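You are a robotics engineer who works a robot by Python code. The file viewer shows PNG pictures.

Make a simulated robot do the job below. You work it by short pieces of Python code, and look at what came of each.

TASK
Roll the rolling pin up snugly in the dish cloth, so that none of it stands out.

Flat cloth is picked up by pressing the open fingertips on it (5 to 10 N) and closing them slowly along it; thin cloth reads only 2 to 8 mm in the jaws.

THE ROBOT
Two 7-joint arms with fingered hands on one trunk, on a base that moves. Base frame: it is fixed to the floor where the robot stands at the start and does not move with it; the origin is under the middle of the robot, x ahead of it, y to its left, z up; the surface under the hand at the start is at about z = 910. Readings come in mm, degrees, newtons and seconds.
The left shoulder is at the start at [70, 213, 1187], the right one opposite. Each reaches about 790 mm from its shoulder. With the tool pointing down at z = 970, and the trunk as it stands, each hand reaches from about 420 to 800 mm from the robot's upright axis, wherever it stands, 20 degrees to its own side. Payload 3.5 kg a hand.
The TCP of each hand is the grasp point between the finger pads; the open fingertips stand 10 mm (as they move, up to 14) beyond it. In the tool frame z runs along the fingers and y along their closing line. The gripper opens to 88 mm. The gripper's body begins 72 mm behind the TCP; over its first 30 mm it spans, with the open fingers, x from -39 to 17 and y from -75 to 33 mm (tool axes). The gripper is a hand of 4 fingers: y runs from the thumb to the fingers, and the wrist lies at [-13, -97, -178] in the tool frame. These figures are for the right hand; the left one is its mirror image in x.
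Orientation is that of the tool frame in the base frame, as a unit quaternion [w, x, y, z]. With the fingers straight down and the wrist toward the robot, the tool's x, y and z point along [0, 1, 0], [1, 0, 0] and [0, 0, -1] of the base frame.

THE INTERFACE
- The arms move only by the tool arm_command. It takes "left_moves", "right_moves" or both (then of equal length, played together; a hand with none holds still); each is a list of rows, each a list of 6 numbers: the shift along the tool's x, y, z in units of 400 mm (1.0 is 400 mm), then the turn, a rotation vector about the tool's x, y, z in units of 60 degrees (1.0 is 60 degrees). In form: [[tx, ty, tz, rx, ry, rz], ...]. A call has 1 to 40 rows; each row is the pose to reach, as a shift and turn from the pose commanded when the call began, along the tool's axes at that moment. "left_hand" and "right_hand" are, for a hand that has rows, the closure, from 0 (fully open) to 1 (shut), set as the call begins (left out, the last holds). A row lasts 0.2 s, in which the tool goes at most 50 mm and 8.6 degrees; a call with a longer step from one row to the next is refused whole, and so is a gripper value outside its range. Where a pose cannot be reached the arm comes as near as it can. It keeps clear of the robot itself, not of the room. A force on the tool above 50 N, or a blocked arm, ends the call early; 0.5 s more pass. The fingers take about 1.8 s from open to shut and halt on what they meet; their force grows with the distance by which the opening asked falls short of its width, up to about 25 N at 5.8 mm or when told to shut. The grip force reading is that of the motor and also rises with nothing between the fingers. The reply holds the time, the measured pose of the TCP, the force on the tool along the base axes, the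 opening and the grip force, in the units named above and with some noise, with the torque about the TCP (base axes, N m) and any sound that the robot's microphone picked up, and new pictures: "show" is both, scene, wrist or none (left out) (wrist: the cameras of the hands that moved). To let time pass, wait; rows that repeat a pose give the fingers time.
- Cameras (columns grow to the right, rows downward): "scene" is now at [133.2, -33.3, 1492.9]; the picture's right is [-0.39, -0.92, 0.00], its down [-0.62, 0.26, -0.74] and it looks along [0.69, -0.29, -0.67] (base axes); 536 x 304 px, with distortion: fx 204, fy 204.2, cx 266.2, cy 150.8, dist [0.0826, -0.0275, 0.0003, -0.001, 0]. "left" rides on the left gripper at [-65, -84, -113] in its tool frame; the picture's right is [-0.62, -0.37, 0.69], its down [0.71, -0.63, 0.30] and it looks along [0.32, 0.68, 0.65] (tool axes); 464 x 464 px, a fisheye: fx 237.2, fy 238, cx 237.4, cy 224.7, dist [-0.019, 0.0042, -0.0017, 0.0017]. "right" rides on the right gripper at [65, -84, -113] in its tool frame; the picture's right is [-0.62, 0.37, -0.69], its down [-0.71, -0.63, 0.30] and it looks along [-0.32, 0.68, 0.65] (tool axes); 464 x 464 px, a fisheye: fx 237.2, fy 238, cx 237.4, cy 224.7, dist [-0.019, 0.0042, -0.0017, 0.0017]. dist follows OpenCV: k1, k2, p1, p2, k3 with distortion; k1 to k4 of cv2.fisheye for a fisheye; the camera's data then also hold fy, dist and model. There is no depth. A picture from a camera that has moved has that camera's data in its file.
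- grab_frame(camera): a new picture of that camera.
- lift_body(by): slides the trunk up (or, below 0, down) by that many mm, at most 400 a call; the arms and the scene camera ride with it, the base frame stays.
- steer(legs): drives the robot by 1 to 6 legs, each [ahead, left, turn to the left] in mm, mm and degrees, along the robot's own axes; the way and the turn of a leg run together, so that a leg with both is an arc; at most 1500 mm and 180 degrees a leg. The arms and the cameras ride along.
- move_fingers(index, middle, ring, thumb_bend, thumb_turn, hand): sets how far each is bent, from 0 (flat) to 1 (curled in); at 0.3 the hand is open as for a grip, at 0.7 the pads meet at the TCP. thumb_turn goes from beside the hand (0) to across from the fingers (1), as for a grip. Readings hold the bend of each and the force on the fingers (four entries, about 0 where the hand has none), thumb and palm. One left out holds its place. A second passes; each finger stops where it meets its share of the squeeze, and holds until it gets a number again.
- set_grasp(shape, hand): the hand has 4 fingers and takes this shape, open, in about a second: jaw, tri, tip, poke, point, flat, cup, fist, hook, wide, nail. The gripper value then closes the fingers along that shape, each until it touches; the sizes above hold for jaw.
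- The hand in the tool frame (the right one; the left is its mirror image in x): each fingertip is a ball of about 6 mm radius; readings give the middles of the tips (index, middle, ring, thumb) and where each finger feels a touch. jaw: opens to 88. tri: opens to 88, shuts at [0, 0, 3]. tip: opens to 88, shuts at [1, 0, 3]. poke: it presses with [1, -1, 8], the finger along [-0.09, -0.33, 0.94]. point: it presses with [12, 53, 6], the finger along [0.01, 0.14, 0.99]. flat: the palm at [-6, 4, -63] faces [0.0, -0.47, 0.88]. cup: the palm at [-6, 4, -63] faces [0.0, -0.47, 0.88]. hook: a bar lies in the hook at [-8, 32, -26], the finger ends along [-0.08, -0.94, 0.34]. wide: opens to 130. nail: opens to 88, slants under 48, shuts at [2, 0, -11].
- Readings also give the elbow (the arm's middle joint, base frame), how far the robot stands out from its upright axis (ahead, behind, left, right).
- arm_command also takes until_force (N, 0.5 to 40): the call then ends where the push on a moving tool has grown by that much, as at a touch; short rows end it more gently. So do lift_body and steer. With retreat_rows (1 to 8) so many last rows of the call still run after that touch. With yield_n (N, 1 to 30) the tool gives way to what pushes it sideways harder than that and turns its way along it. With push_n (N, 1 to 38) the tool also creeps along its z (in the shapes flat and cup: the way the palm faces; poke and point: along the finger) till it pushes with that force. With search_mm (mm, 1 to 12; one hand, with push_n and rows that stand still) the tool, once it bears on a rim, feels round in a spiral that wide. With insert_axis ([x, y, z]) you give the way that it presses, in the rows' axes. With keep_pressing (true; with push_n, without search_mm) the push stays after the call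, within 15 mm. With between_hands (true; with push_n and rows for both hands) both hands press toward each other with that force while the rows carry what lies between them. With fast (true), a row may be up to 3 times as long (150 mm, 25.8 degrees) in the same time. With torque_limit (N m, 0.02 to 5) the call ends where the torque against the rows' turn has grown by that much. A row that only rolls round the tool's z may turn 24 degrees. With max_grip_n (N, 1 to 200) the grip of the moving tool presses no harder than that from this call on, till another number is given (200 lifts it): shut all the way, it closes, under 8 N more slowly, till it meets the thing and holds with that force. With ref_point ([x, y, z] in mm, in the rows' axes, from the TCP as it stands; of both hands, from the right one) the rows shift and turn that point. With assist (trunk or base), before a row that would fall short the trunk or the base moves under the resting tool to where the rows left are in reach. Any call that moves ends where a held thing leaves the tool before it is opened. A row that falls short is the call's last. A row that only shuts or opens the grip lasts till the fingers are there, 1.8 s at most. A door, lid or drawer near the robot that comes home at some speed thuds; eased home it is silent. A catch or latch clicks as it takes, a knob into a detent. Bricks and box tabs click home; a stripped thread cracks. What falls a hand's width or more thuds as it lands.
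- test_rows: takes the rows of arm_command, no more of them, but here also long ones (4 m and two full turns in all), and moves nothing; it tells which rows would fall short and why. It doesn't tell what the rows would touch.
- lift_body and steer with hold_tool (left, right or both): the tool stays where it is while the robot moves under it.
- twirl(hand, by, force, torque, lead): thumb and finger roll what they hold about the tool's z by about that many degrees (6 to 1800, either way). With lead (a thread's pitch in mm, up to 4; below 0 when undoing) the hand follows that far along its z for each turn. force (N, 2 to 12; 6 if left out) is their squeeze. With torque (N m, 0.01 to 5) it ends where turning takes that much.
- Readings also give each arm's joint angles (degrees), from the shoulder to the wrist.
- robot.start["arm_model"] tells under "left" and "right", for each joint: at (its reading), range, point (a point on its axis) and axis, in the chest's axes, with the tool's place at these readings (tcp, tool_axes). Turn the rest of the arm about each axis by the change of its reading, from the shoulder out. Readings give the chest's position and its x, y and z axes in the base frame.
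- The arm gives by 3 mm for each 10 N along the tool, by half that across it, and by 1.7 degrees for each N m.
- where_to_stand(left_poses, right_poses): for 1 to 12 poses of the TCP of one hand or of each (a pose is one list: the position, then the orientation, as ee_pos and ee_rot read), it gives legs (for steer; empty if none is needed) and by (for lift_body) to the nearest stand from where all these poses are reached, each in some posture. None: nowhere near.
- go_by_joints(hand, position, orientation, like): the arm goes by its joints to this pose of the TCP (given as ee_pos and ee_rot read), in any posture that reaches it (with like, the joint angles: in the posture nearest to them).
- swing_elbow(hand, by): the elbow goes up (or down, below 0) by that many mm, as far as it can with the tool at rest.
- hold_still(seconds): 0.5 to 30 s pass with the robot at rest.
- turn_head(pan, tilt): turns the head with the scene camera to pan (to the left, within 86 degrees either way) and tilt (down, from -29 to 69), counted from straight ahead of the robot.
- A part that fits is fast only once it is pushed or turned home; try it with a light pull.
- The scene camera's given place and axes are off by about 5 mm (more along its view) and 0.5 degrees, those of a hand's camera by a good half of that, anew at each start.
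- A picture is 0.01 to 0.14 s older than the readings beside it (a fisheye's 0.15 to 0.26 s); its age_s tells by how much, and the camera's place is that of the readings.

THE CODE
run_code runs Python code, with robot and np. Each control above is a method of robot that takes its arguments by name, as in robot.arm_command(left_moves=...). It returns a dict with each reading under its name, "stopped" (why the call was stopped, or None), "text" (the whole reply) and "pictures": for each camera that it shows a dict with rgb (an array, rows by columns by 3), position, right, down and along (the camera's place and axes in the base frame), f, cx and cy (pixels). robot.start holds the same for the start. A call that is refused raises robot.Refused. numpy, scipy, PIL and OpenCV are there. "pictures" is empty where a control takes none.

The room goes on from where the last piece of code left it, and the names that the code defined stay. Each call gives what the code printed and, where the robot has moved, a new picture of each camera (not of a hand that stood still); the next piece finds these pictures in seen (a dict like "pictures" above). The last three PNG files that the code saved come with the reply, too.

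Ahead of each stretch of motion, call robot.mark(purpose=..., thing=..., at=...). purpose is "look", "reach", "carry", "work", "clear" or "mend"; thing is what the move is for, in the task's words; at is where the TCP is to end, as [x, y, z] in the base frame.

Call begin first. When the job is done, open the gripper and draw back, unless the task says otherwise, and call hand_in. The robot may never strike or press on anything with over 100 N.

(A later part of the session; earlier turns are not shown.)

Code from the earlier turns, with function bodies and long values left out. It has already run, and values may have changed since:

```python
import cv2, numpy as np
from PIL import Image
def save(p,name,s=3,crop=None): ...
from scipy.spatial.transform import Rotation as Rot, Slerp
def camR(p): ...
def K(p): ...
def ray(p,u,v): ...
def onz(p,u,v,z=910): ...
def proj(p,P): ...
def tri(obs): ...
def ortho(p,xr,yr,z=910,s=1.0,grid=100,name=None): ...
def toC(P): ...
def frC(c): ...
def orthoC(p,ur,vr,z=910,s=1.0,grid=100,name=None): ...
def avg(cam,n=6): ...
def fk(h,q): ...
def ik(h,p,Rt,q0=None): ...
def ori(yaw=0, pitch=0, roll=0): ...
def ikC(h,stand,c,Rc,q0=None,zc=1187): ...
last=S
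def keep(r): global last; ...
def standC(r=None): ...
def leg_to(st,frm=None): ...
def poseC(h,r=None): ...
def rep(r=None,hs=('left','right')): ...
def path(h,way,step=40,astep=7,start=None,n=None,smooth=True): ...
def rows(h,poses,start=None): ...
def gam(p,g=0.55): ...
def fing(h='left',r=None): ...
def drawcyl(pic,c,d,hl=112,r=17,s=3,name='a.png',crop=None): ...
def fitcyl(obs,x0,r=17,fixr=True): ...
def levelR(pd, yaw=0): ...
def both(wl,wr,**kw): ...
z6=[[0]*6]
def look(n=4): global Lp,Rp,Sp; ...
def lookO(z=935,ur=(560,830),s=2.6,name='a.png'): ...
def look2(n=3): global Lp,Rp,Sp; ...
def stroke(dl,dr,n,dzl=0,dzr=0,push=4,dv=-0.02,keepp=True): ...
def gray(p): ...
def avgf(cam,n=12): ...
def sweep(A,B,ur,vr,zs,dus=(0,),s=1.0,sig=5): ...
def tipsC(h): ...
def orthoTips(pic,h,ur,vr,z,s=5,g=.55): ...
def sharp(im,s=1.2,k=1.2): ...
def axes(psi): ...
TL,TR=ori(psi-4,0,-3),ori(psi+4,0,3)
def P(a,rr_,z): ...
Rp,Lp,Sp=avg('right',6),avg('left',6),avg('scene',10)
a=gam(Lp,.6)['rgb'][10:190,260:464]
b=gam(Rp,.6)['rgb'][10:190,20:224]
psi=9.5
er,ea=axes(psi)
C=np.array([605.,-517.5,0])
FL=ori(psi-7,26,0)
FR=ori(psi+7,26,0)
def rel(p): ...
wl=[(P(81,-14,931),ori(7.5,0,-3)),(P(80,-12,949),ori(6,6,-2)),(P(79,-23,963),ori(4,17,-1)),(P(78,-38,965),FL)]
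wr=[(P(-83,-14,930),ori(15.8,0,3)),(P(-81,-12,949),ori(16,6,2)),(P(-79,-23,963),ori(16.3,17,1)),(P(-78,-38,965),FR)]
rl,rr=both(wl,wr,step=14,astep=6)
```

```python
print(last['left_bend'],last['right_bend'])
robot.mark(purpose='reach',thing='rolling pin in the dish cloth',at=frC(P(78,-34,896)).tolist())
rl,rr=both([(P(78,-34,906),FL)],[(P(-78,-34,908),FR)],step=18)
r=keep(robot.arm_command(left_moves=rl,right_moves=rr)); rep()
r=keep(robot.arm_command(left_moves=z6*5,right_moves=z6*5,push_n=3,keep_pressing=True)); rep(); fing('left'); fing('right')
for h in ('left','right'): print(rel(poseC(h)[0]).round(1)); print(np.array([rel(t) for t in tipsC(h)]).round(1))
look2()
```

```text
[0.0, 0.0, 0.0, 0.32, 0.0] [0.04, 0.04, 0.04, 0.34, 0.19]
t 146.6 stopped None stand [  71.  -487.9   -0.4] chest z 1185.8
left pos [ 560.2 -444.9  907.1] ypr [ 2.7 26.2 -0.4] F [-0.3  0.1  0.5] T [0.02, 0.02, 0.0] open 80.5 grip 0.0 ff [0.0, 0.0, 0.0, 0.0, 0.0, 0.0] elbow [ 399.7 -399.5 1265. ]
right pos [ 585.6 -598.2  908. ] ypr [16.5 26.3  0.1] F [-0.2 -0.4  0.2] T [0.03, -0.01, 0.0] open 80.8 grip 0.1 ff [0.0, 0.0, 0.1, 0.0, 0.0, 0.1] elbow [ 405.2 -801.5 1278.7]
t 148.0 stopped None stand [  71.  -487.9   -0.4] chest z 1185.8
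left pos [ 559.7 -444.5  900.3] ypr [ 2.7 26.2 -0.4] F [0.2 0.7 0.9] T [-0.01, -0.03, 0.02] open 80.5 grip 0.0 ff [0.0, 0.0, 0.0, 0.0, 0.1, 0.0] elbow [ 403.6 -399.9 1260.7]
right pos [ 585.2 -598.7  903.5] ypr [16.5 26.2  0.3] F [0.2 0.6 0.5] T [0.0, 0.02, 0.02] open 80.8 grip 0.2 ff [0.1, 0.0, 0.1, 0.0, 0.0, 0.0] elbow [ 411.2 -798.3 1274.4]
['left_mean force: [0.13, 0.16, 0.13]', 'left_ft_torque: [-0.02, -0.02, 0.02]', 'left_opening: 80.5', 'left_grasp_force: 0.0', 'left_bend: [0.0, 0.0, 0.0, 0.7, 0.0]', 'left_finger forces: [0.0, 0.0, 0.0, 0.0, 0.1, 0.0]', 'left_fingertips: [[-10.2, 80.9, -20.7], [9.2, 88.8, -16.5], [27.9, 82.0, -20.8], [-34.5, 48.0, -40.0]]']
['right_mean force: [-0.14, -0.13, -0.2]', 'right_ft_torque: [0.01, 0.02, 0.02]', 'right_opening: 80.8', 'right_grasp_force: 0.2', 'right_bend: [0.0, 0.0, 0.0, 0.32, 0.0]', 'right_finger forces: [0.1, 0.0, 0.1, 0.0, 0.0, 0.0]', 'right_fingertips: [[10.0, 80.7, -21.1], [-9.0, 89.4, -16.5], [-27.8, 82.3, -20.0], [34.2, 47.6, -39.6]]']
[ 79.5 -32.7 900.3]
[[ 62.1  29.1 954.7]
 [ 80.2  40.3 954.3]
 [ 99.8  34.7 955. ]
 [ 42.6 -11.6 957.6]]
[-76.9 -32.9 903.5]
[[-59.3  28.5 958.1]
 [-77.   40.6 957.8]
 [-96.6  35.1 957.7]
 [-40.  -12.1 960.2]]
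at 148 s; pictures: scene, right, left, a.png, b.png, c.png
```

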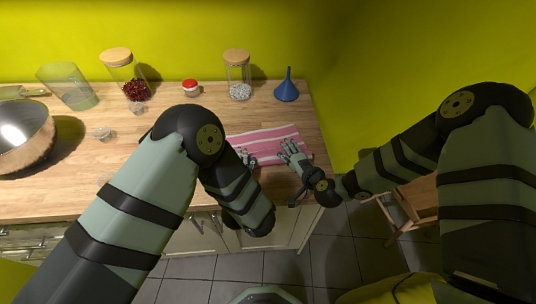

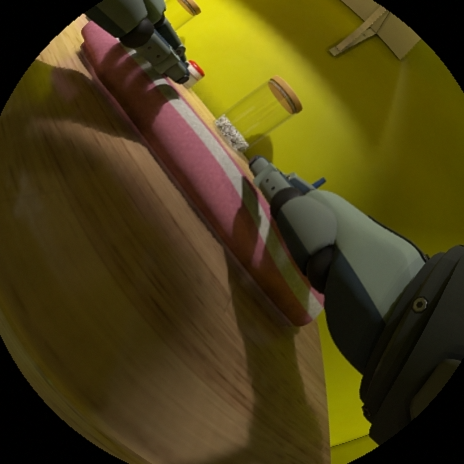

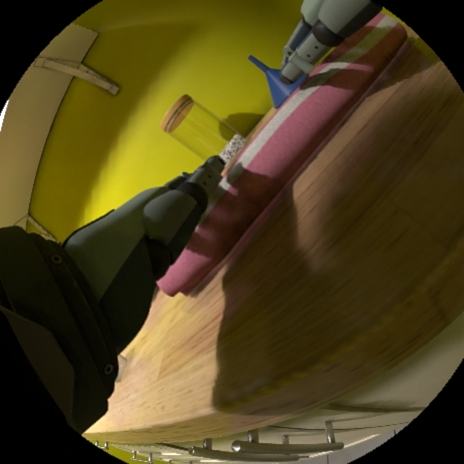

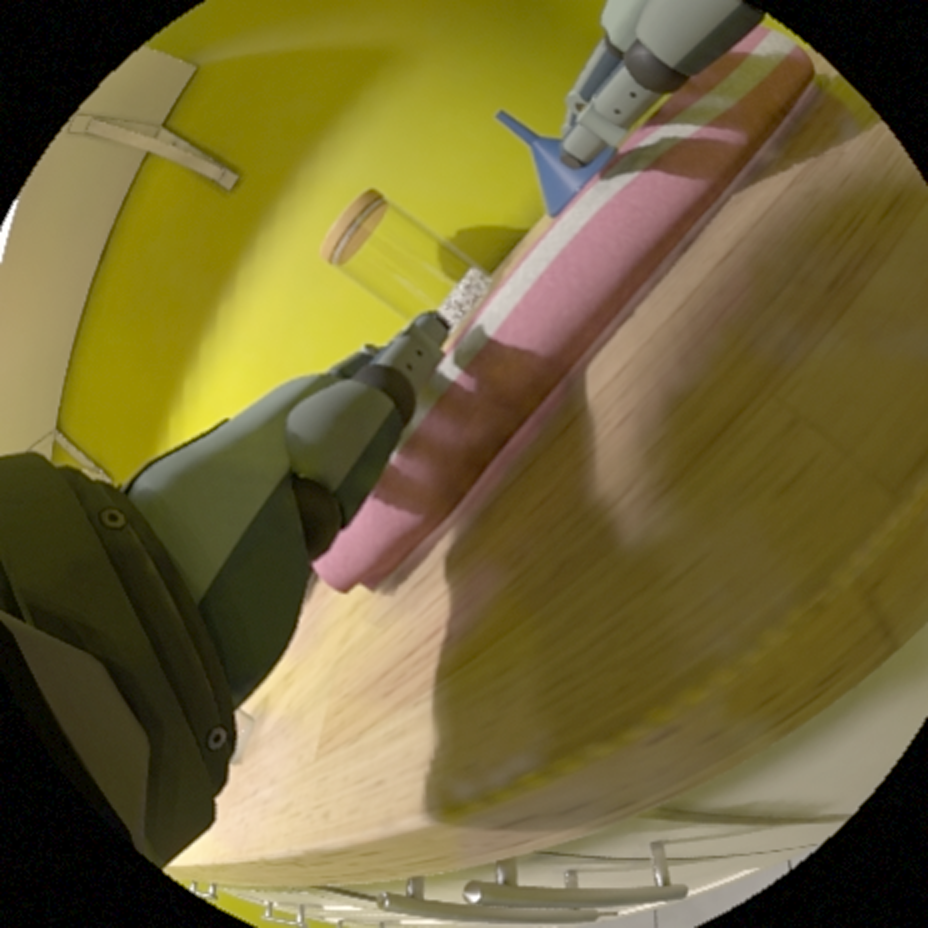

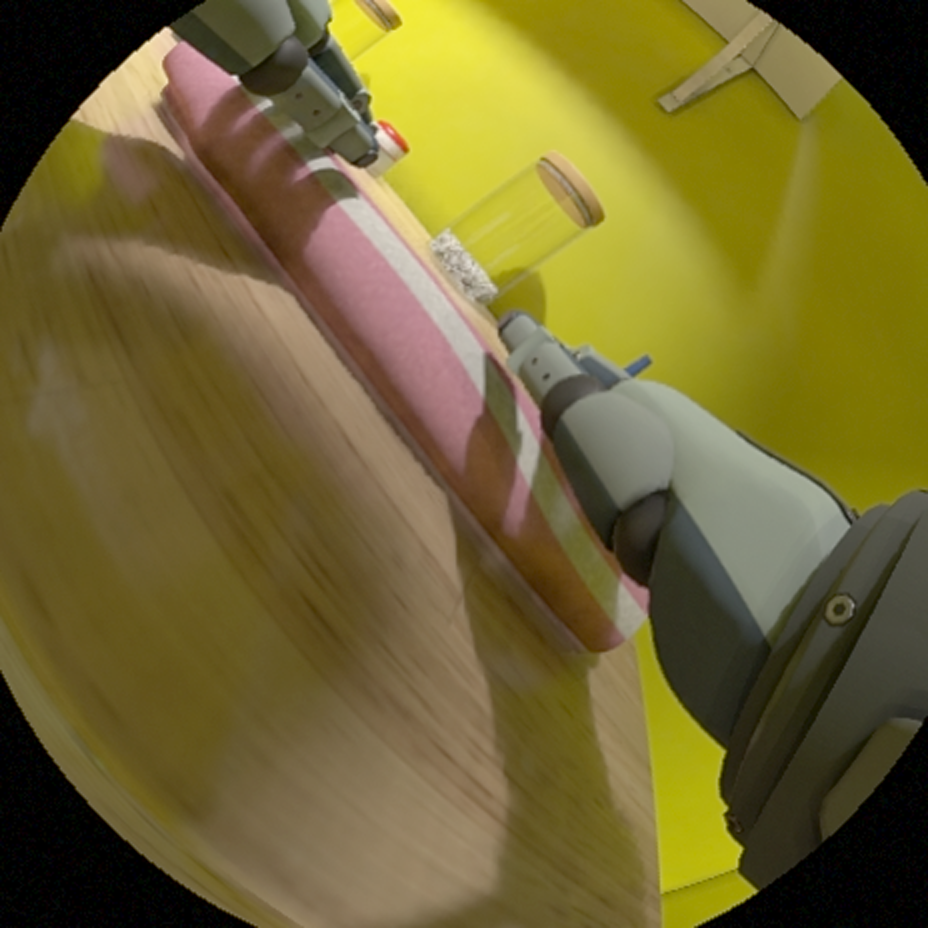

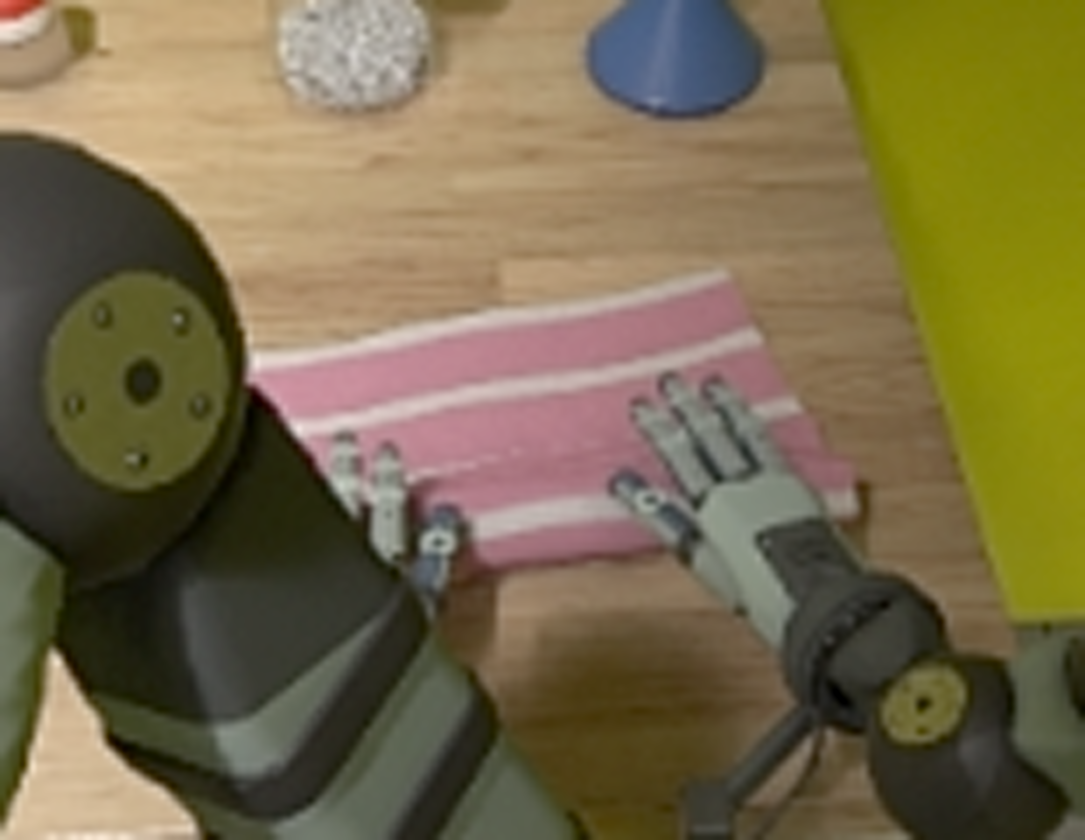

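```python
r=keep(robot.arm_command(left_moves=z6*7,right_moves=z6*7,push_n=3,keep_pressing=True)); rep(); fing('left'); fing('right')
for h in ('left','right'): print(rel(poseC(h)[0]).round(1)); print(np.array([rel(t) for t in tipsC(h)]).round(1))
print([l for l in r['text'].split('\n') if 'touch' in l.lower() or 'push' in l.lower()])
look2()
```

```text
t 149.9 stopped None stand [  71.  -487.9   -0.4] chest z 1185.8
left pos [ 560.  -444.9  893.3] ypr [ 2.7 26.2 -0.4] F [-0.7 -0.3  1.2] T [-0.04, -0.04, -0.02] open 80.5 grip 0.0 ff [0.0, 0.1, 0.0, 0.1, 0.1, 0.0] elbow [ 403.  -402.6 1252.2]
right pos [ 585.3 -600.2  894.6] ypr [16.5 26.2  0.3] F [0.2 0.8 0.4] T [0.02, -0.0, 0.01] open 80.8 grip 0.0 ff [0.1, 0.0, 0.1, 0.0, 0.0, 0.0] elbow [ 411.3 -794.3 1265.8]
['left_mean force: [0.14, 0.02, -0.03]', 'left_ft_torque: [-0.05, -0.02, -0.02]', 'left_opening: 80.5', 'left_grasp_force: 0.0', 'left_bend: [0.0, 0.0, 0.0, 0.7, 0.0]', 'left_finger forces: [0.0, 0.1, 0.0, 0.1, 0.1, 0.0]', 'left_fingertips: [[-10.2, 80.9, -20.7], [9.2, 88.8, -16.5], [27.9, 82.0, -20.8], [-34.5, 48.0, -40.0]]']
['right_mean force: [0.12, -0.02, -0.02]', 'right_ft_torque: [0.02, -0.01, 0.01]', 'right_opening: 80.8', 'right_grasp_force: 0.0', 'right_bend: [0.0, 0.0, 0.0, 0.32, 0.0]', 'right_finger forces: [0.1, 0.0, 0.1, 0.0, 0.0, 0.0]', 'right_fingertips: [[10.0, 80.7, -21.1], [-9.0, 89.4, -16.5], [-27.8, 82.3, -20.0], [34.2, 47.6, -39.6]]']
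[ 79.1 -32.4 893.3]
[[ 61.6  29.4 947.7]
 [ 79.8  40.6 947.3]
 [ 99.3  34.9 948. ]
 [ 42.1 -11.3 950.6]]
[-78.3 -33.1 894.6]
[[-60.8  28.2 949.2]
 [-78.4  40.4 948.9]
 [-98.1  34.9 948.8]
 [-41.5 -12.3 951.3]]
[]
at 150 s; pictures: scene, right, left, a.png, b.png, c.png
```

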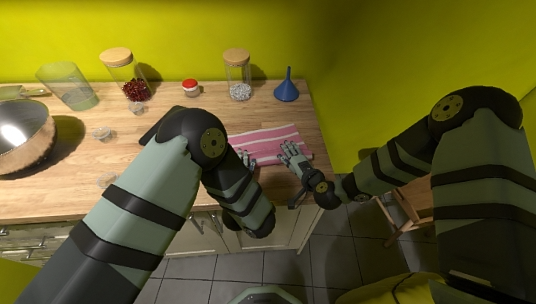

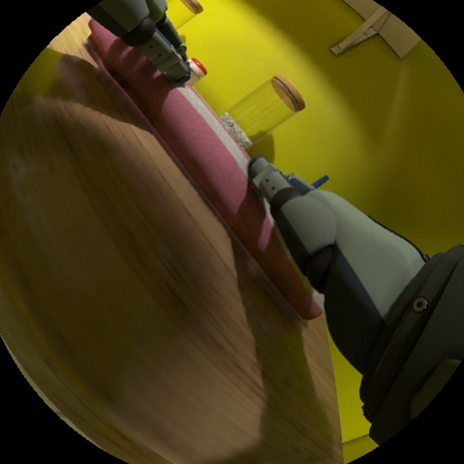

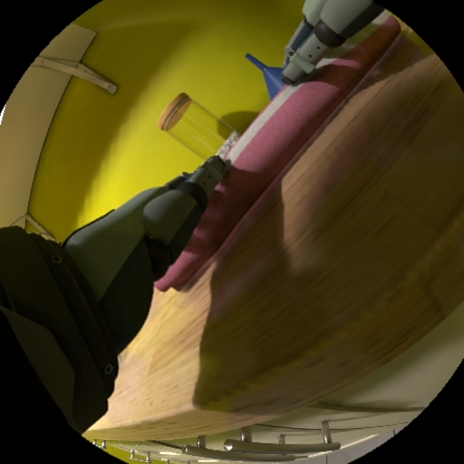

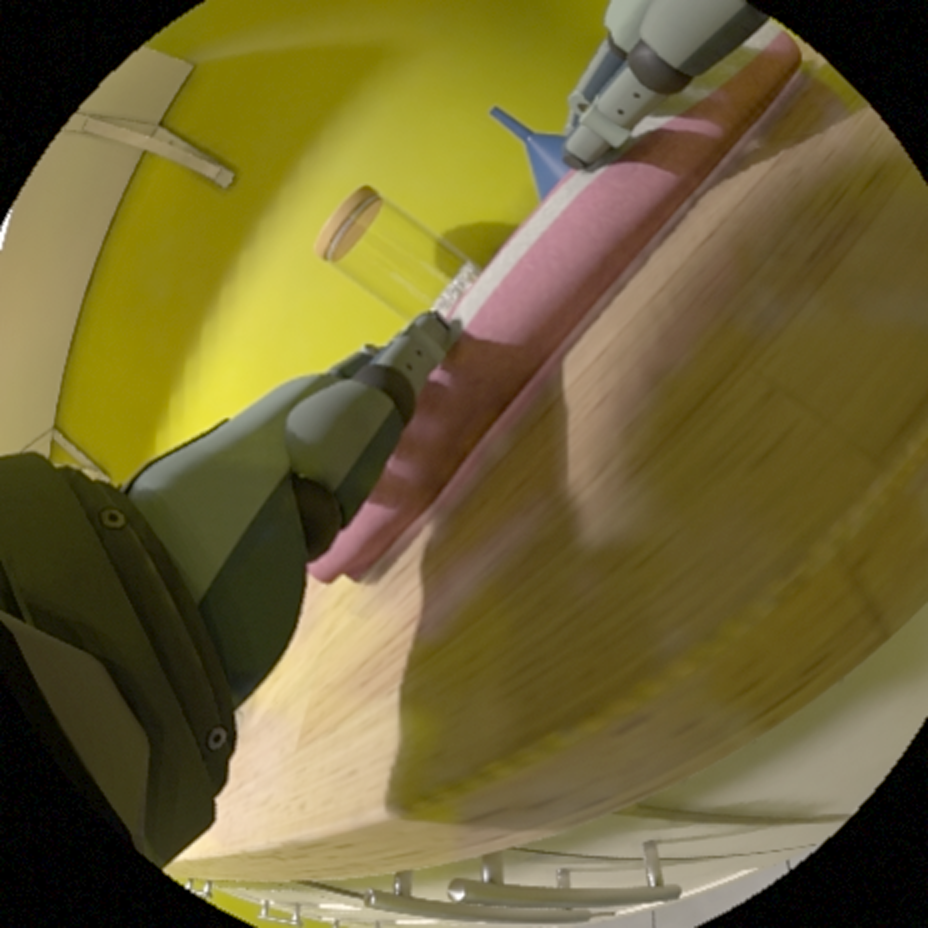

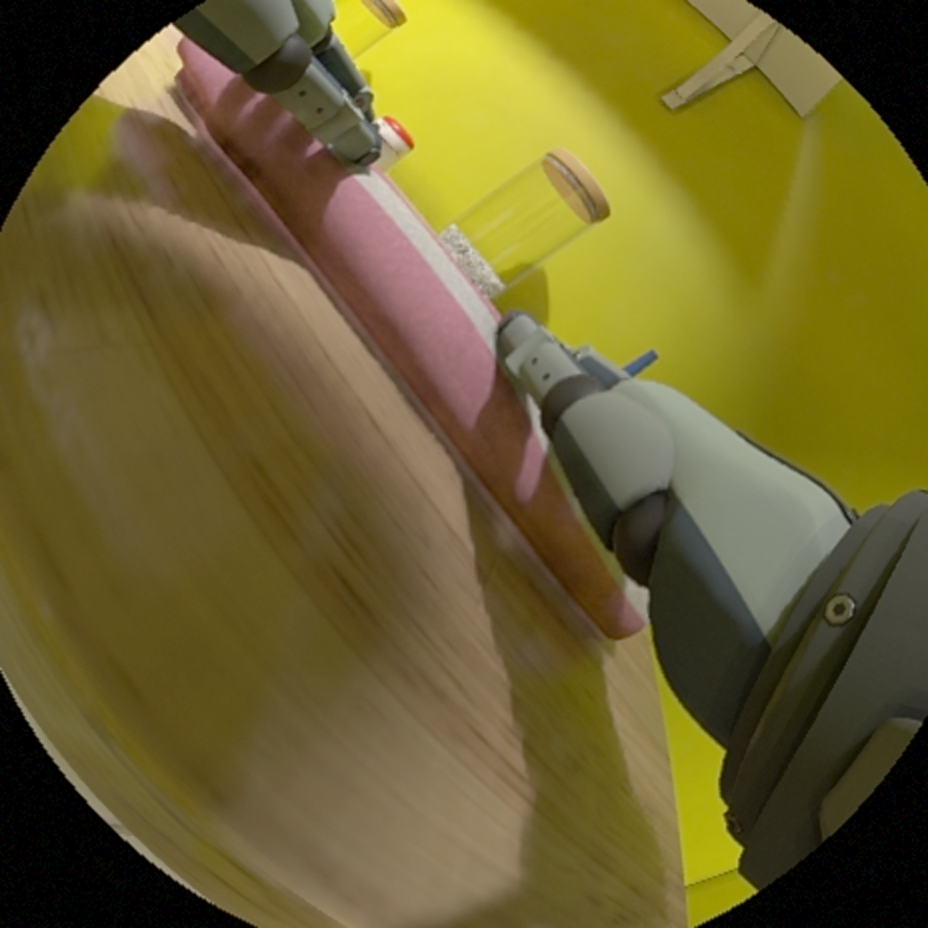

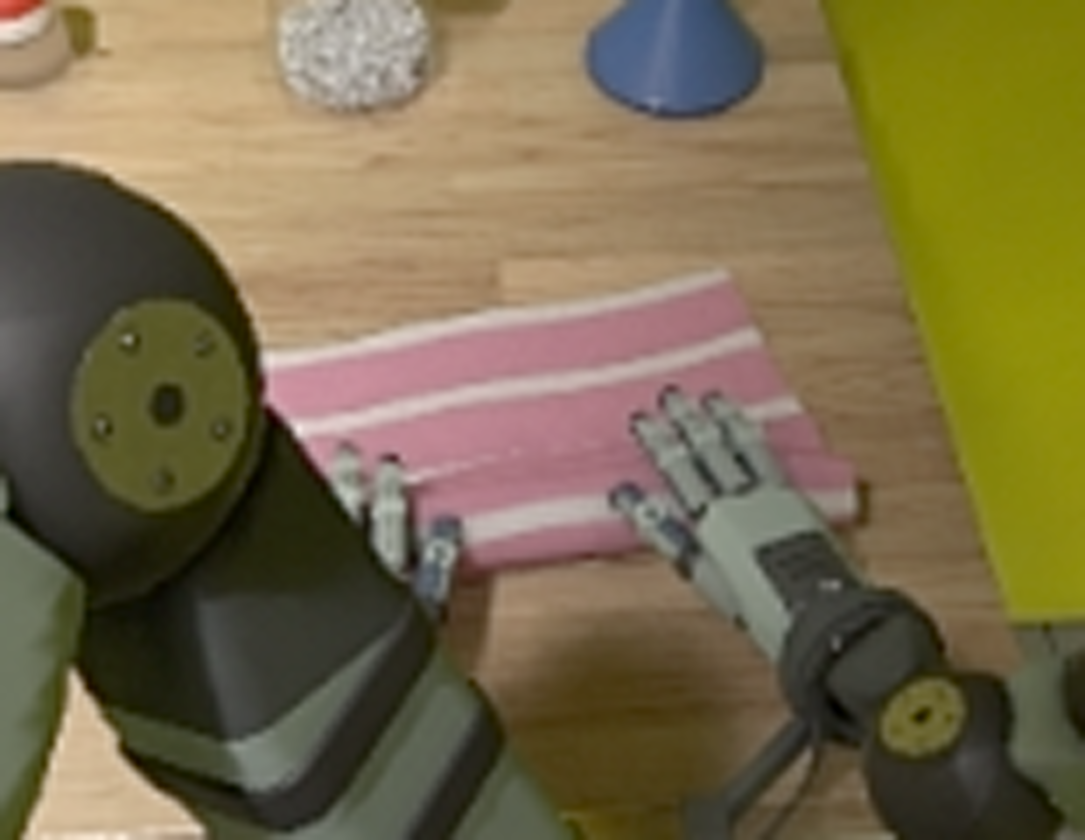

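```python
def stroke(dl,dr,n,dzl=0,dzr=0,push=3.5,keepp=True,pre=0,da=0,ease=0.4):
    t=np.linspace(0,1,n+1)[1:]; t=(1-ease)*t+ease*(3*t*t-2*t**3); t=np.r_[[0]*pre,t]
    pl,Rl_=poseC('left'); pr,Rr_=poseC('right')
    rl=rows('left',[(pl+(dl*er+da*ea+[0,0,dzl])*x,Rl_) for x in t]); rr=rows('right',[(pr+(dr*er+da*ea+[0,0,dzr])*x,Rr_) for x in t])
    r=keep(robot.arm_command(left_moves=rl,right_moves=rr,push_n=push,keep_pressing=keepp)); rep(); return r
def contact(sec=0):
    for h in ('left','right'):
        F=toC(last[h+'_force']); T=toC(last[h+'_ft_torque']); p=rel(poseC(h)[0])
        Fz=max(F[2],0.3); Fr=F@er
        print(h,'tcp',p.round(1),'F(a,r,z)',np.round([F@ea,Fr,F[2]],1),'f~',round((-(T@ea)*1000+53*Fr)/Fz,0),'a~',round(((T@er)*1000+53*(F@ea))/Fz,0),last[h+'_finger forces'], last.get(h+'_finger touches',''))
robot.mark(purpose='work',thing='rolling pin in the dish cloth',at=frC(P(79,17,895)).tolist())
r=stroke(50,50,11,push=3.5); contact()
print(r['text'][:2500])
look2()
```

```text
t 152.6 stopped None stand [  71.  -487.9   -0.4] chest z 1186.8
left pos [ 608.  -436.6  889.6] ypr [ 2.7 26.7 -0.6] F [-1.   0.7  4.3] T [-0.06, -0.18, 0.0] open 0.0 grip 0.0 ff [0.1, 0.0, 0.0, 0.0, 0.0, 0.0] elbow [ 412.5 -373.9 1266.6]
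right pos [ 632.8 -590.7  889.7] ypr [16.4 26.5  0.4] F [0.1 0.1 2.7] T [0.1, -0.07, 0.04] open 80.8 grip 0.1 ff [0.0, 0.0, 0.0, 0.1, 0.0, 0.0] elbow [ 414.4 -787.3 1260.5]
left tcp [ 79.3  16.4 889.6] F(a,r,z) [ 0.8 -0.9  4.3] f~ 29.0 a~ -10.0 [0.1, 0.0, 0.0, 0.0, 0.0, 0.0] 
right tcp [-76.7  15.3 889.7] F(a,r,z) [0.1 0.1 2.7] f~ 33.0 a~ 35.0 [0.0, 0.0, 0.0, 0.1, 0.0, 0.0] 
time_s: 152.6
left_ee_pos: [411.2, -625.5, 889.6]
left_ee_rot: [0.19, 0.789, 0.569, 0.131]
left_force: [-0.7, 1.0, 4.3]
left_still pressing with: 3.5
left_ft_torque: [-0.12, -0.15, 0.0]
left_opening: 0.0
left_grasp_force: 0.0
left_shape: flat
left_bend: [0.0, 0.0, 0.0, 0.32, 0.03]
left_finger forces: [0.1, 0.0, 0.0, 0.0, 0.0, 0.0]
left_fingertips: [[-9.8, 83.1, -22.8], [9.2, 88.8, -16.5], [27.9, 82.0, -20.8], [-35.0, 47.4, -39.3]]
left_joint angles: [111.0, -17.0, 30.7, 107.5, 62.9, 49.6, 46.4]
left_elbow: [251.1, -496.9, 1266.6]
right_ee_pos: [379.1, -778.2, 889.7]
right_ee_rot: [0.166, 0.715, 0.661, 0.158]
right_force: [0.1, 0.1, 2.7]
right_still pressing with: 3.5
right_ft_torque: [0.07, -0.1, 0.04]
right_opening: 80.8
right_grasp_force: 0.1
right_shape: flat
right_bend: [0.0, 0.0, 0.0, 0.7, 0.0]
right_finger forces: [0.0, 0.0, 0.0, 0.1, 0.0, 0.0]
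right_fingertips: [[10.0, 80.7, -21.1], [-9.0, 89.4, -16.5], [-27.8, 82.3, -20.0], [34.2, 47.6, -39.6]]
right_joint angles: [110.0, 19.5, 20.6, 110.6, -17.5, 51.8, -49.8]
right_elbow: [104.7, -883.5, 1260.5]
left joints allow a turn about the tool's z of: [20.0, -60.0]
right joints allow a turn about the tool's z of: [20.0, -170.0]
trunk travel left (down, up): [-750.0, 90.0]
robot x, y, heading: [-108.6, -480.9, -21.4]
stands out: [641.0, 265.0, 278.0, 370.0]
chest position: [-101.7, -480.1, 1186.8]
chest axes: [[0.9314, -0.3639, -0.0024], [0.364, 0.9314, 0.0009], [0.0019, -0.0017, 1.0]]
head pan, tilt: [-3.0, 52.0]
stops so far: 1, the hardest at 60 N
at 154 s; pictures: scene, right, left, a.png, b.png, c.png
```

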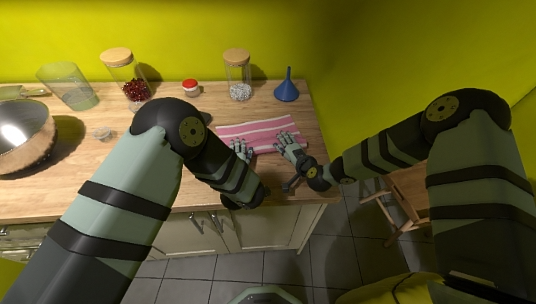

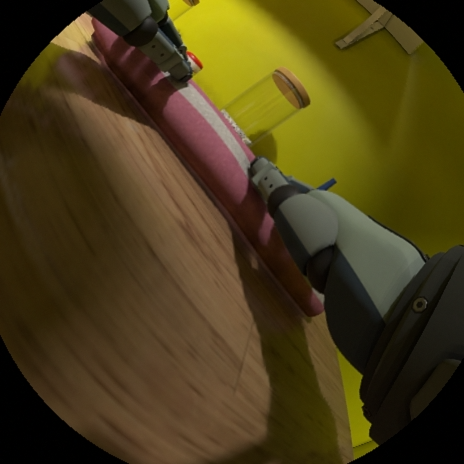

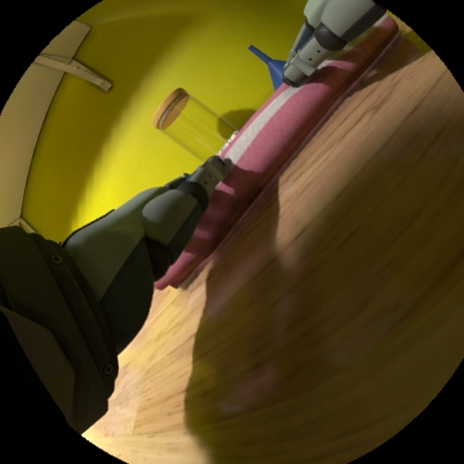

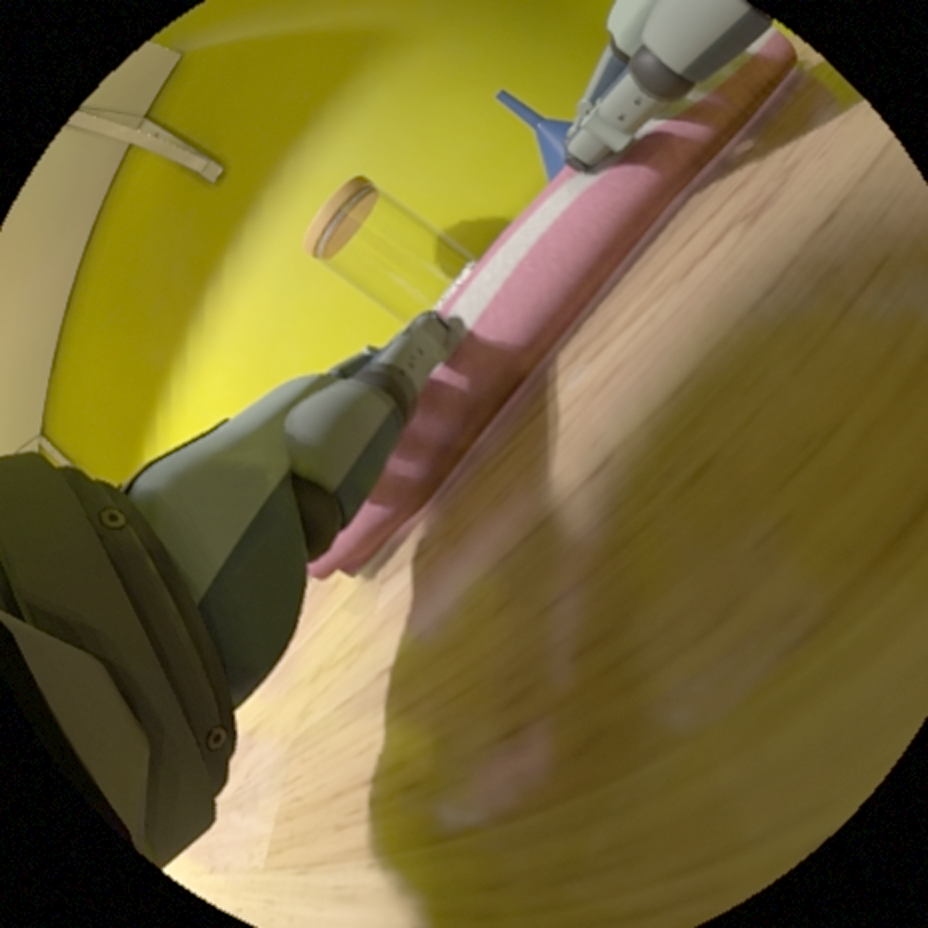

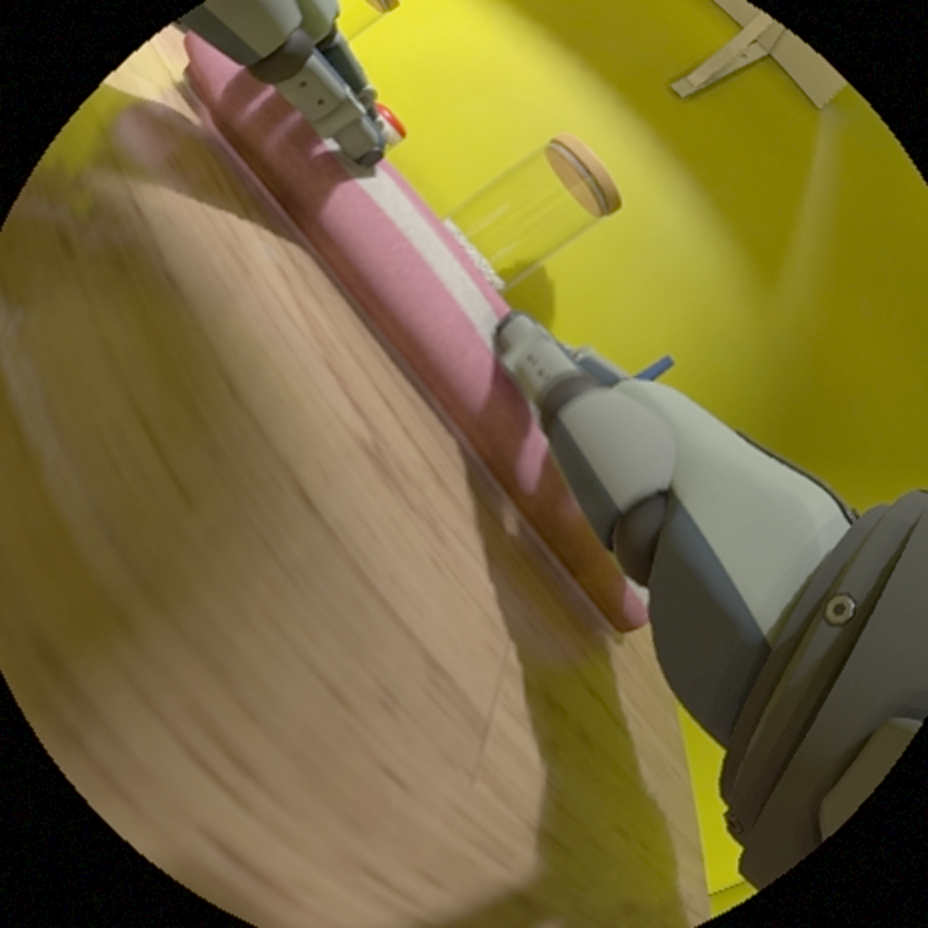

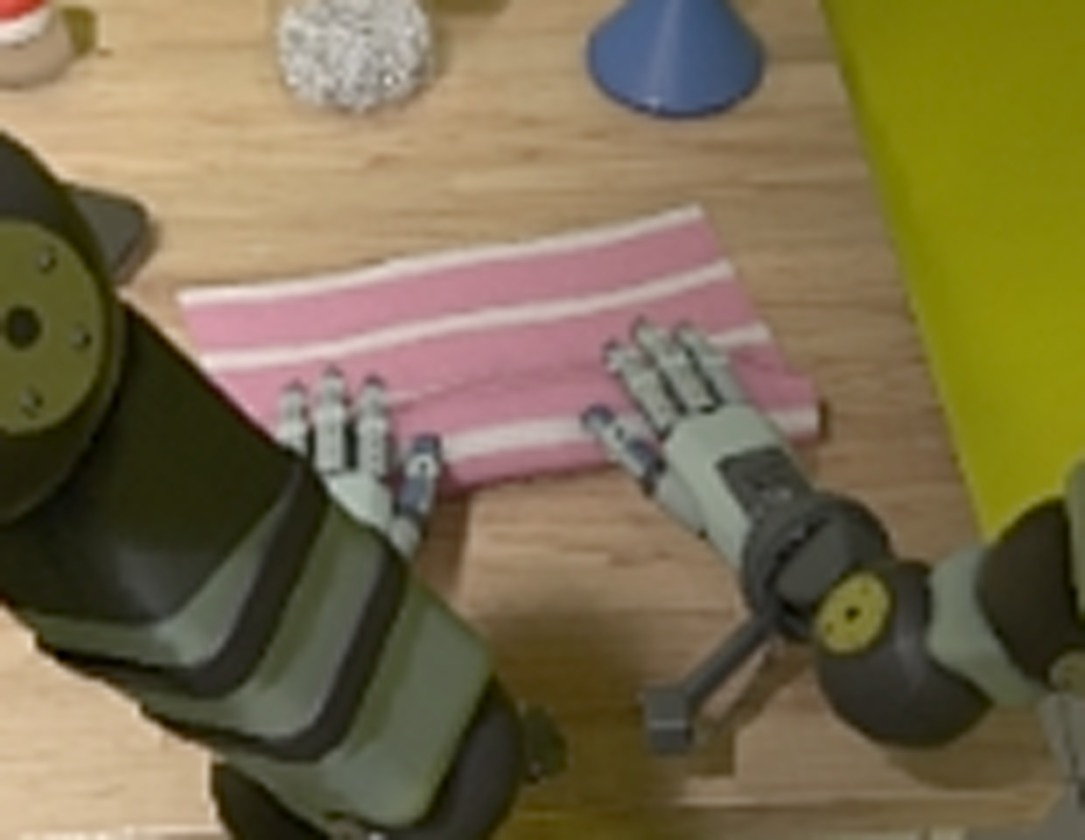

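```python
def orthoAR(p,z,rr=(0,230),ar=(-190,190),s=2.8,grid=20):
    rs=np.arange(rr[1],rr[0],-1/s); as_=np.arange(ar[1],ar[0],-1/s)
    R_,A_=np.meshgrid(rs,as_,indexing='ij')
    X=C+A_[...,None]*ea+R_[...,None]*er+np.array([0,0,z])
    q=dict(p)
    for k in ('position','right','down','along'): q[k]=toC(p[k])
    uv=proj(q,X).astype(np.float32); im=cv2.remap(p['rgb'],uv[...,0],uv[...,1],cv2.INTER_CUBIC)
    if grid:
        ov=im.copy()
        for x in range(int(np.ceil(rr[0]/grid))*grid,int(rr[1]),grid):
            y=int((rr[1]-x)*s); cv2.line(ov,(0,y),(im.shape[1],y),(0,255,255),1)
        for x in range(int(np.ceil(ar[0]/grid))*grid,int(ar[1]),grid):
            c=int((ar[1]-x)*s); cv2.line(ov,(c,0),(c,im.shape[0]),(0,255,255),1)
        im=cv2.addWeighted(im,.65,ov,.35,0)
        for x in range(int(np.ceil(rr[0]/grid))*grid,int(rr[1]),grid): cv2.putText(im,str(x),(2,int((rr[1]-x)*s)-2),0,0.45,(255,255,255),1)
        for x in range(int(np.ceil(ar[0]/grid))*grid,int(ar[1]),grid): cv2.putText(im,str(x),(int((ar[1]-x)*s)+2,12),0,0.45,(255,255,255),1)
    return im
Rp,Lp,Sp=avg('right',6),avg('left',6),avg('scene',12)
Image.fromarray(orthoAR(gam(Sp,.7),912)).save('a.png')
a=gam(Lp,.55)['rgb'][0:130,250:420]; b=gam(Rp,.55)['rgb'][0:130,70:240]
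Image.fromarray(np.hstack([a,b])).resize((340*5,130*5),Image.BICUBIC).save('b.png')
keep(robot.hold_still(seconds=0.5)) if False else None
for h in ('left','right'): print(np.array([rel(t) for t in tipsC(h)]).round(1))
for p in (Lp,Rp,Sp): print(rel(toC(p['position'])).round(1))
```

```text
[[ 62.3  78.8 947.4]
 [ 80.1  88.9 944.1]
 [ 99.7  83.3 944.7]
 [ 42.1  36.7 946.3]]
[[-59.4  76.5 944.6]
 [-77.1  88.6 944.3]
 [-96.7  83.1 944.1]
 [-40.1  35.9 946.6]]
[  32.3 -116.1  954.5]
[ -27.5 -114.3  953.8]
[  92.7 -389.7 1479.1]
at 154 s; pictures: a.png, b.png
```

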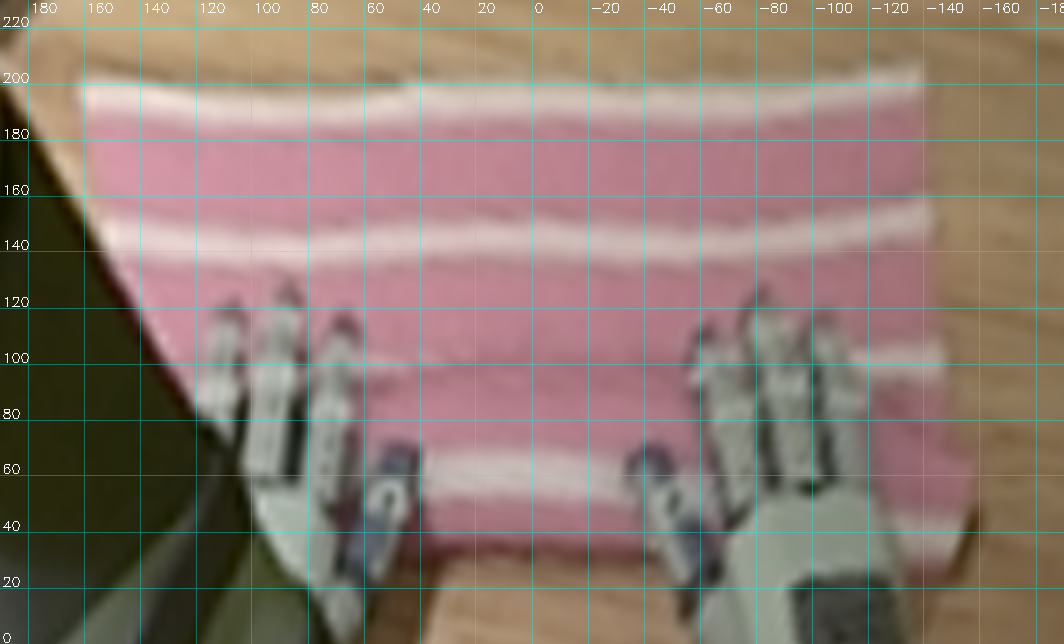

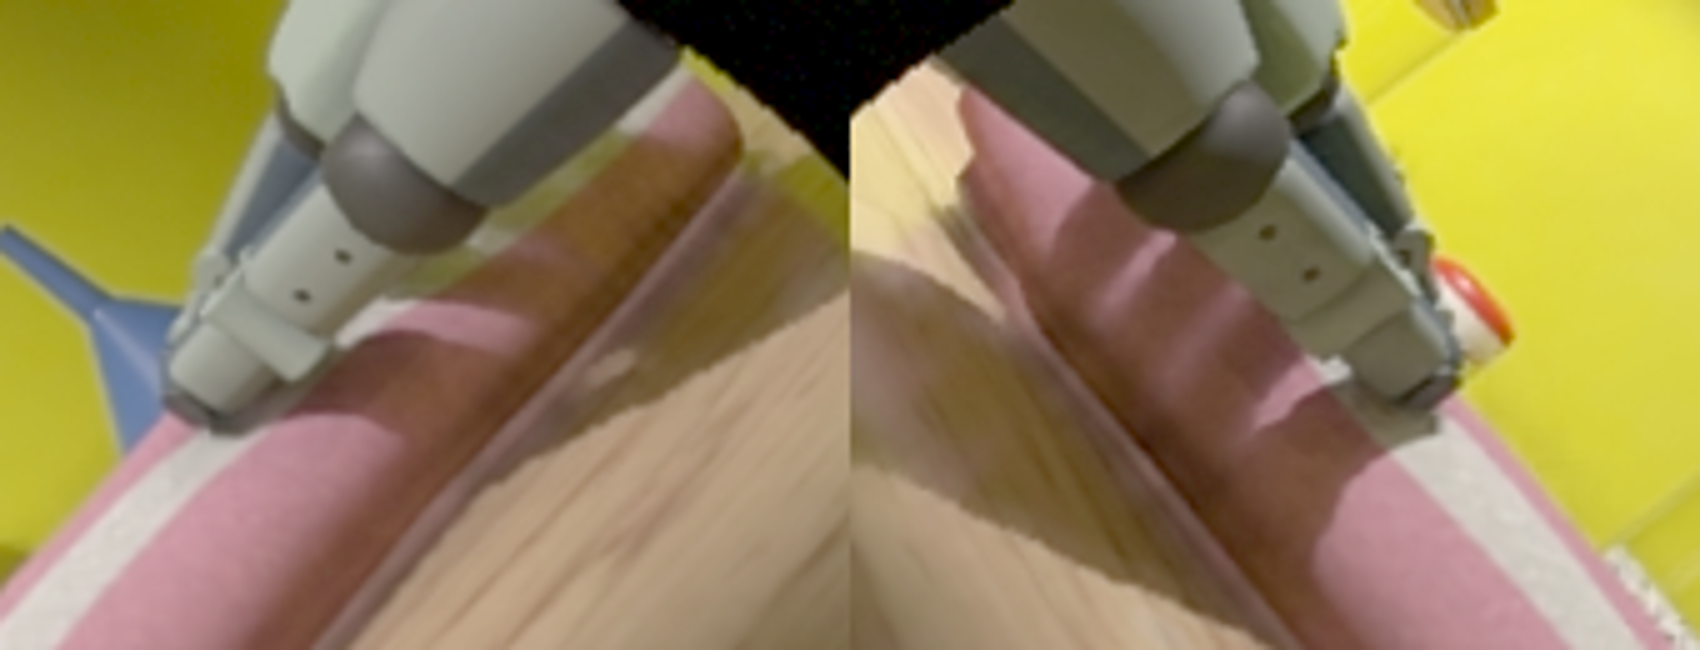

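```python
RT={'left':np.array([27.9,82.0,-20.8]),'right':np.array([-27.8,82.3,-20.0])}
def HO(h,pitch=23,roll=20,yaw=7):
    s=1 if h=='left' else -1
    return Rot.from_rotvec(er*np.radians(-s*roll)).as_matrix()@ori(psi-s*yaw,pitch,0)
def byTip(h,a,r_,z,Rm): 
    s=1 if h=='left' else -1
    return (P(s*a,r_,z)-Rm@RT[h],Rm)
W={}
for h in ('left','right'):
    W[h]=[byTip(h,97,82,953,HO(h,25.5,5)),byTip(h,94,76,958,HO(h,24,14)),byTip(h,92,74,953,HO(h))]
    p,Rm=W[h][-1]; s=1 if h=='left' else -1
    print(h,rel(p).round(1),[rel(p+Rm@np.array(t)).round(0).tolist() for t in last[h+'_fingertips']],'cam',rel(p+Rm@np.array([-s*65,-84,-113])).round(0),'wrist',rel(p+Rm@np.array([s*13,-97,-178])).round(0))
rl,rr=both(W['left'],W['right'],step=10,astep=5)
print(len(rl),robot.test_rows(left_moves=rl,right_moves=rr)['text'][:200])
# reach to the very end of the rolling
rl2,rr2=both([W['left'][-1],byTip('left',92,285,945,HO('left'))],[W['right'][-1],byTip('right',92,285,945,HO('right'))],step=40,astep=7)
print(robot.test_rows(left_moves=rl2,right_moves=rr2)['text'][:600])
```

```text
left [ 56.2   3.7 911.6] [[58.0, 70.0, 968.0], [73.0, 80.0, 958.0], [92.0, 74.0, 953.0], [39.0, 28.0, 976.0]] cam [  34. -125.  995.] wrist [ 130. -152. 1019.]
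right [-56.6   3.2 912.1] [[-57.0, 68.0, 966.0], [-73.0, 80.0, 959.0], [-92.0, 74.0, 953.0], [-40.0, 27.0, 977.0]] cam [ -34. -125.  996.] wrist [-130. -153. 1019.]
7 every row is in reach
left fingertips at the last pose, as now bent (base frame): [[459.0, -659.0, 965.0], [473.0, -645.0, 958.0], [471.0, -625.0, 952.0], [415.0, -667.0, 975.0]]
right fingertips at t
every row is in reach
left fingertips at the last pose, as now bent (base frame): [[665.0, -701.0, 955.0], [679.0, -687.0, 949.0], [678.0, -667.0, 943.0], [621.0, -709.0, 966.0]]
right fingertips at the last pose, as now bent (base frame): [[642.0, -812.0, 956.0], [650.0, -830.0, 949.0], [641.0, -848.0, 943.0], [606.0, -788.0, 967.0]]
at 154 s; pictures: scene
```

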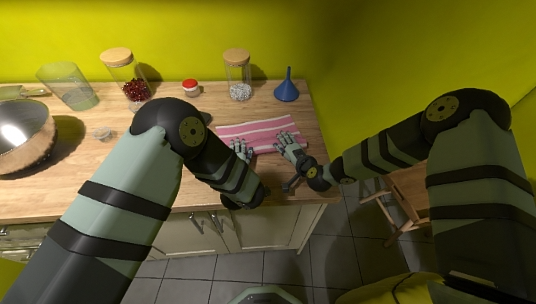

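```python
for h in ('left','right'):
    W[h]=[byTip(h,97,82,954,HO(h,25.5,5)),byTip(h,94,76,959,HO(h,24,14)),byTip(h,92,74,955,HO(h))]
rl,rr=both(W['left'],W['right'],step=10,astep=5)
robot.mark(purpose='mend',thing='rolling pin in the dish cloth',at=frC(W['left'][-1][0]).tolist())
r=keep(robot.arm_command(left_moves=rl,right_moves=rr)); rep()
for h in ('left','right'): print(np.array([rel(t) for t in tipsC(h)]).round(1).tolist())
r=keep(robot.arm_command(left_moves=z6*6,right_moves=z6*6,push_n=3,keep_pressing=True)); rep(); fing('left'); fing('right')
for h in ('left','right'): print(np.array([rel(t) for t in tipsC(h)]).round(1).tolist())
look2()
```

```text
t 156.5 stopped None stand [  71.  -487.9   -0.4] chest z 1185.7
left pos [ 599.9 -460.9  913.4] ypr [ 11.1  23.7 -21.2] F [ 0.6 -0.4 -0.4] T [-0.01, -0.0, 0.03] open 0.0 grip 0.1 ff [0.0, 0.0, 0.0, 0.1, 0.1, 0.0] elbow [ 422.5 -321.6 1282.8]
right pos [ 618.3 -573.6  913.3] ypr [ 7.6 23.7 21.3] F [-0.4 -0.  -0.8] T [-0.01, -0.0, -0.02] open 80.8 grip 0.1 ff [0.0, 0.0, 0.0, 0.0, 0.1, 0.0] elbow [ 403.4 -824.3 1256.6]
[[56.7, 69.8, 967.0], [73.3, 80.3, 960.2], [92.1, 74.7, 954.9], [39.9, 28.2, 978.1]]
[[-58.0, 68.5, 966.0], [-74.4, 80.4, 960.3], [-93.0, 74.7, 954.2], [-41.3, 28.5, 977.4]]
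t 158.1 stopped None stand [  71.  -487.9   -0.4] chest z 1185.7
left pos [ 599.5 -462.7  906.5] ypr [ 11.1  23.7 -21.2] F [-0.7  0.2 -0.5] T [-0.03, 0.01, 0.0] open 0.0 grip 0.1 ff [0.0, 0.1, 0.0, 0.1, 0.1, 0.1] elbow [ 424.8 -326.1 1273.1]
right pos [ 617.7 -571.4  905.2] ypr [ 7.6 23.7 21.3] F [0.3 0.2 0.2] T [-0.02, -0.02, 0.02] open 80.8 grip 0.1 ff [0.0, 0.0, 0.0, 0.0, 0.0, 0.1] elbow [ 405.  -820.2 1253.9]
['left_mean force: [-0.13, 0.11, -0.16]', 'left_ft_torque: [-0.02, 0.02, 0.0]', 'left_opening: 0.0', 'left_grasp_force: 0.1', 'left_bend: [0.0, 0.0, 0.0, 0.7, 0.0]', 'left_finger forces: [0.0, 0.1, 0.0, 0.1, 0.1, 0.1]', 'left_fingertips: [[-9.9, 81.5, -20.5], [9.2, 88.8, -16.5], [27.9, 82.0, -20.8], [-34.3, 47.5, -40.1]]']
['right_mean force: [0.06, 0.03, 0.04]', 'right_ft_torque: [-0.03, -0.01, 0.02]', 'right_opening: 80.8', 'right_grasp_force: 0.1', 'right_bend: [0.01, 0.0, 0.0, 0.32, 0.0]', 'right_finger forces: [0.0, 0.0, 0.0, 0.0, 0.0, 0.1]', 'right_fingertips: [[9.7, 80.3, -20.2], [-9.0, 89.4, -16.5], [-27.8, 82.3, -20.0], [33.7, 47.8, -39.5]]']
[[55.0, 69.1, 960.1], [71.6, 79.6, 953.3], [90.5, 74.0, 948.0], [38.2, 27.5, 971.2]]
[[-55.7, 68.2, 957.9], [-72.1, 80.1, 952.2], [-90.7, 74.5, 946.1], [-39.0, 28.2, 969.3]]
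at 158 s; pictures: scene, right, left, a.png, b.png, c.png
```

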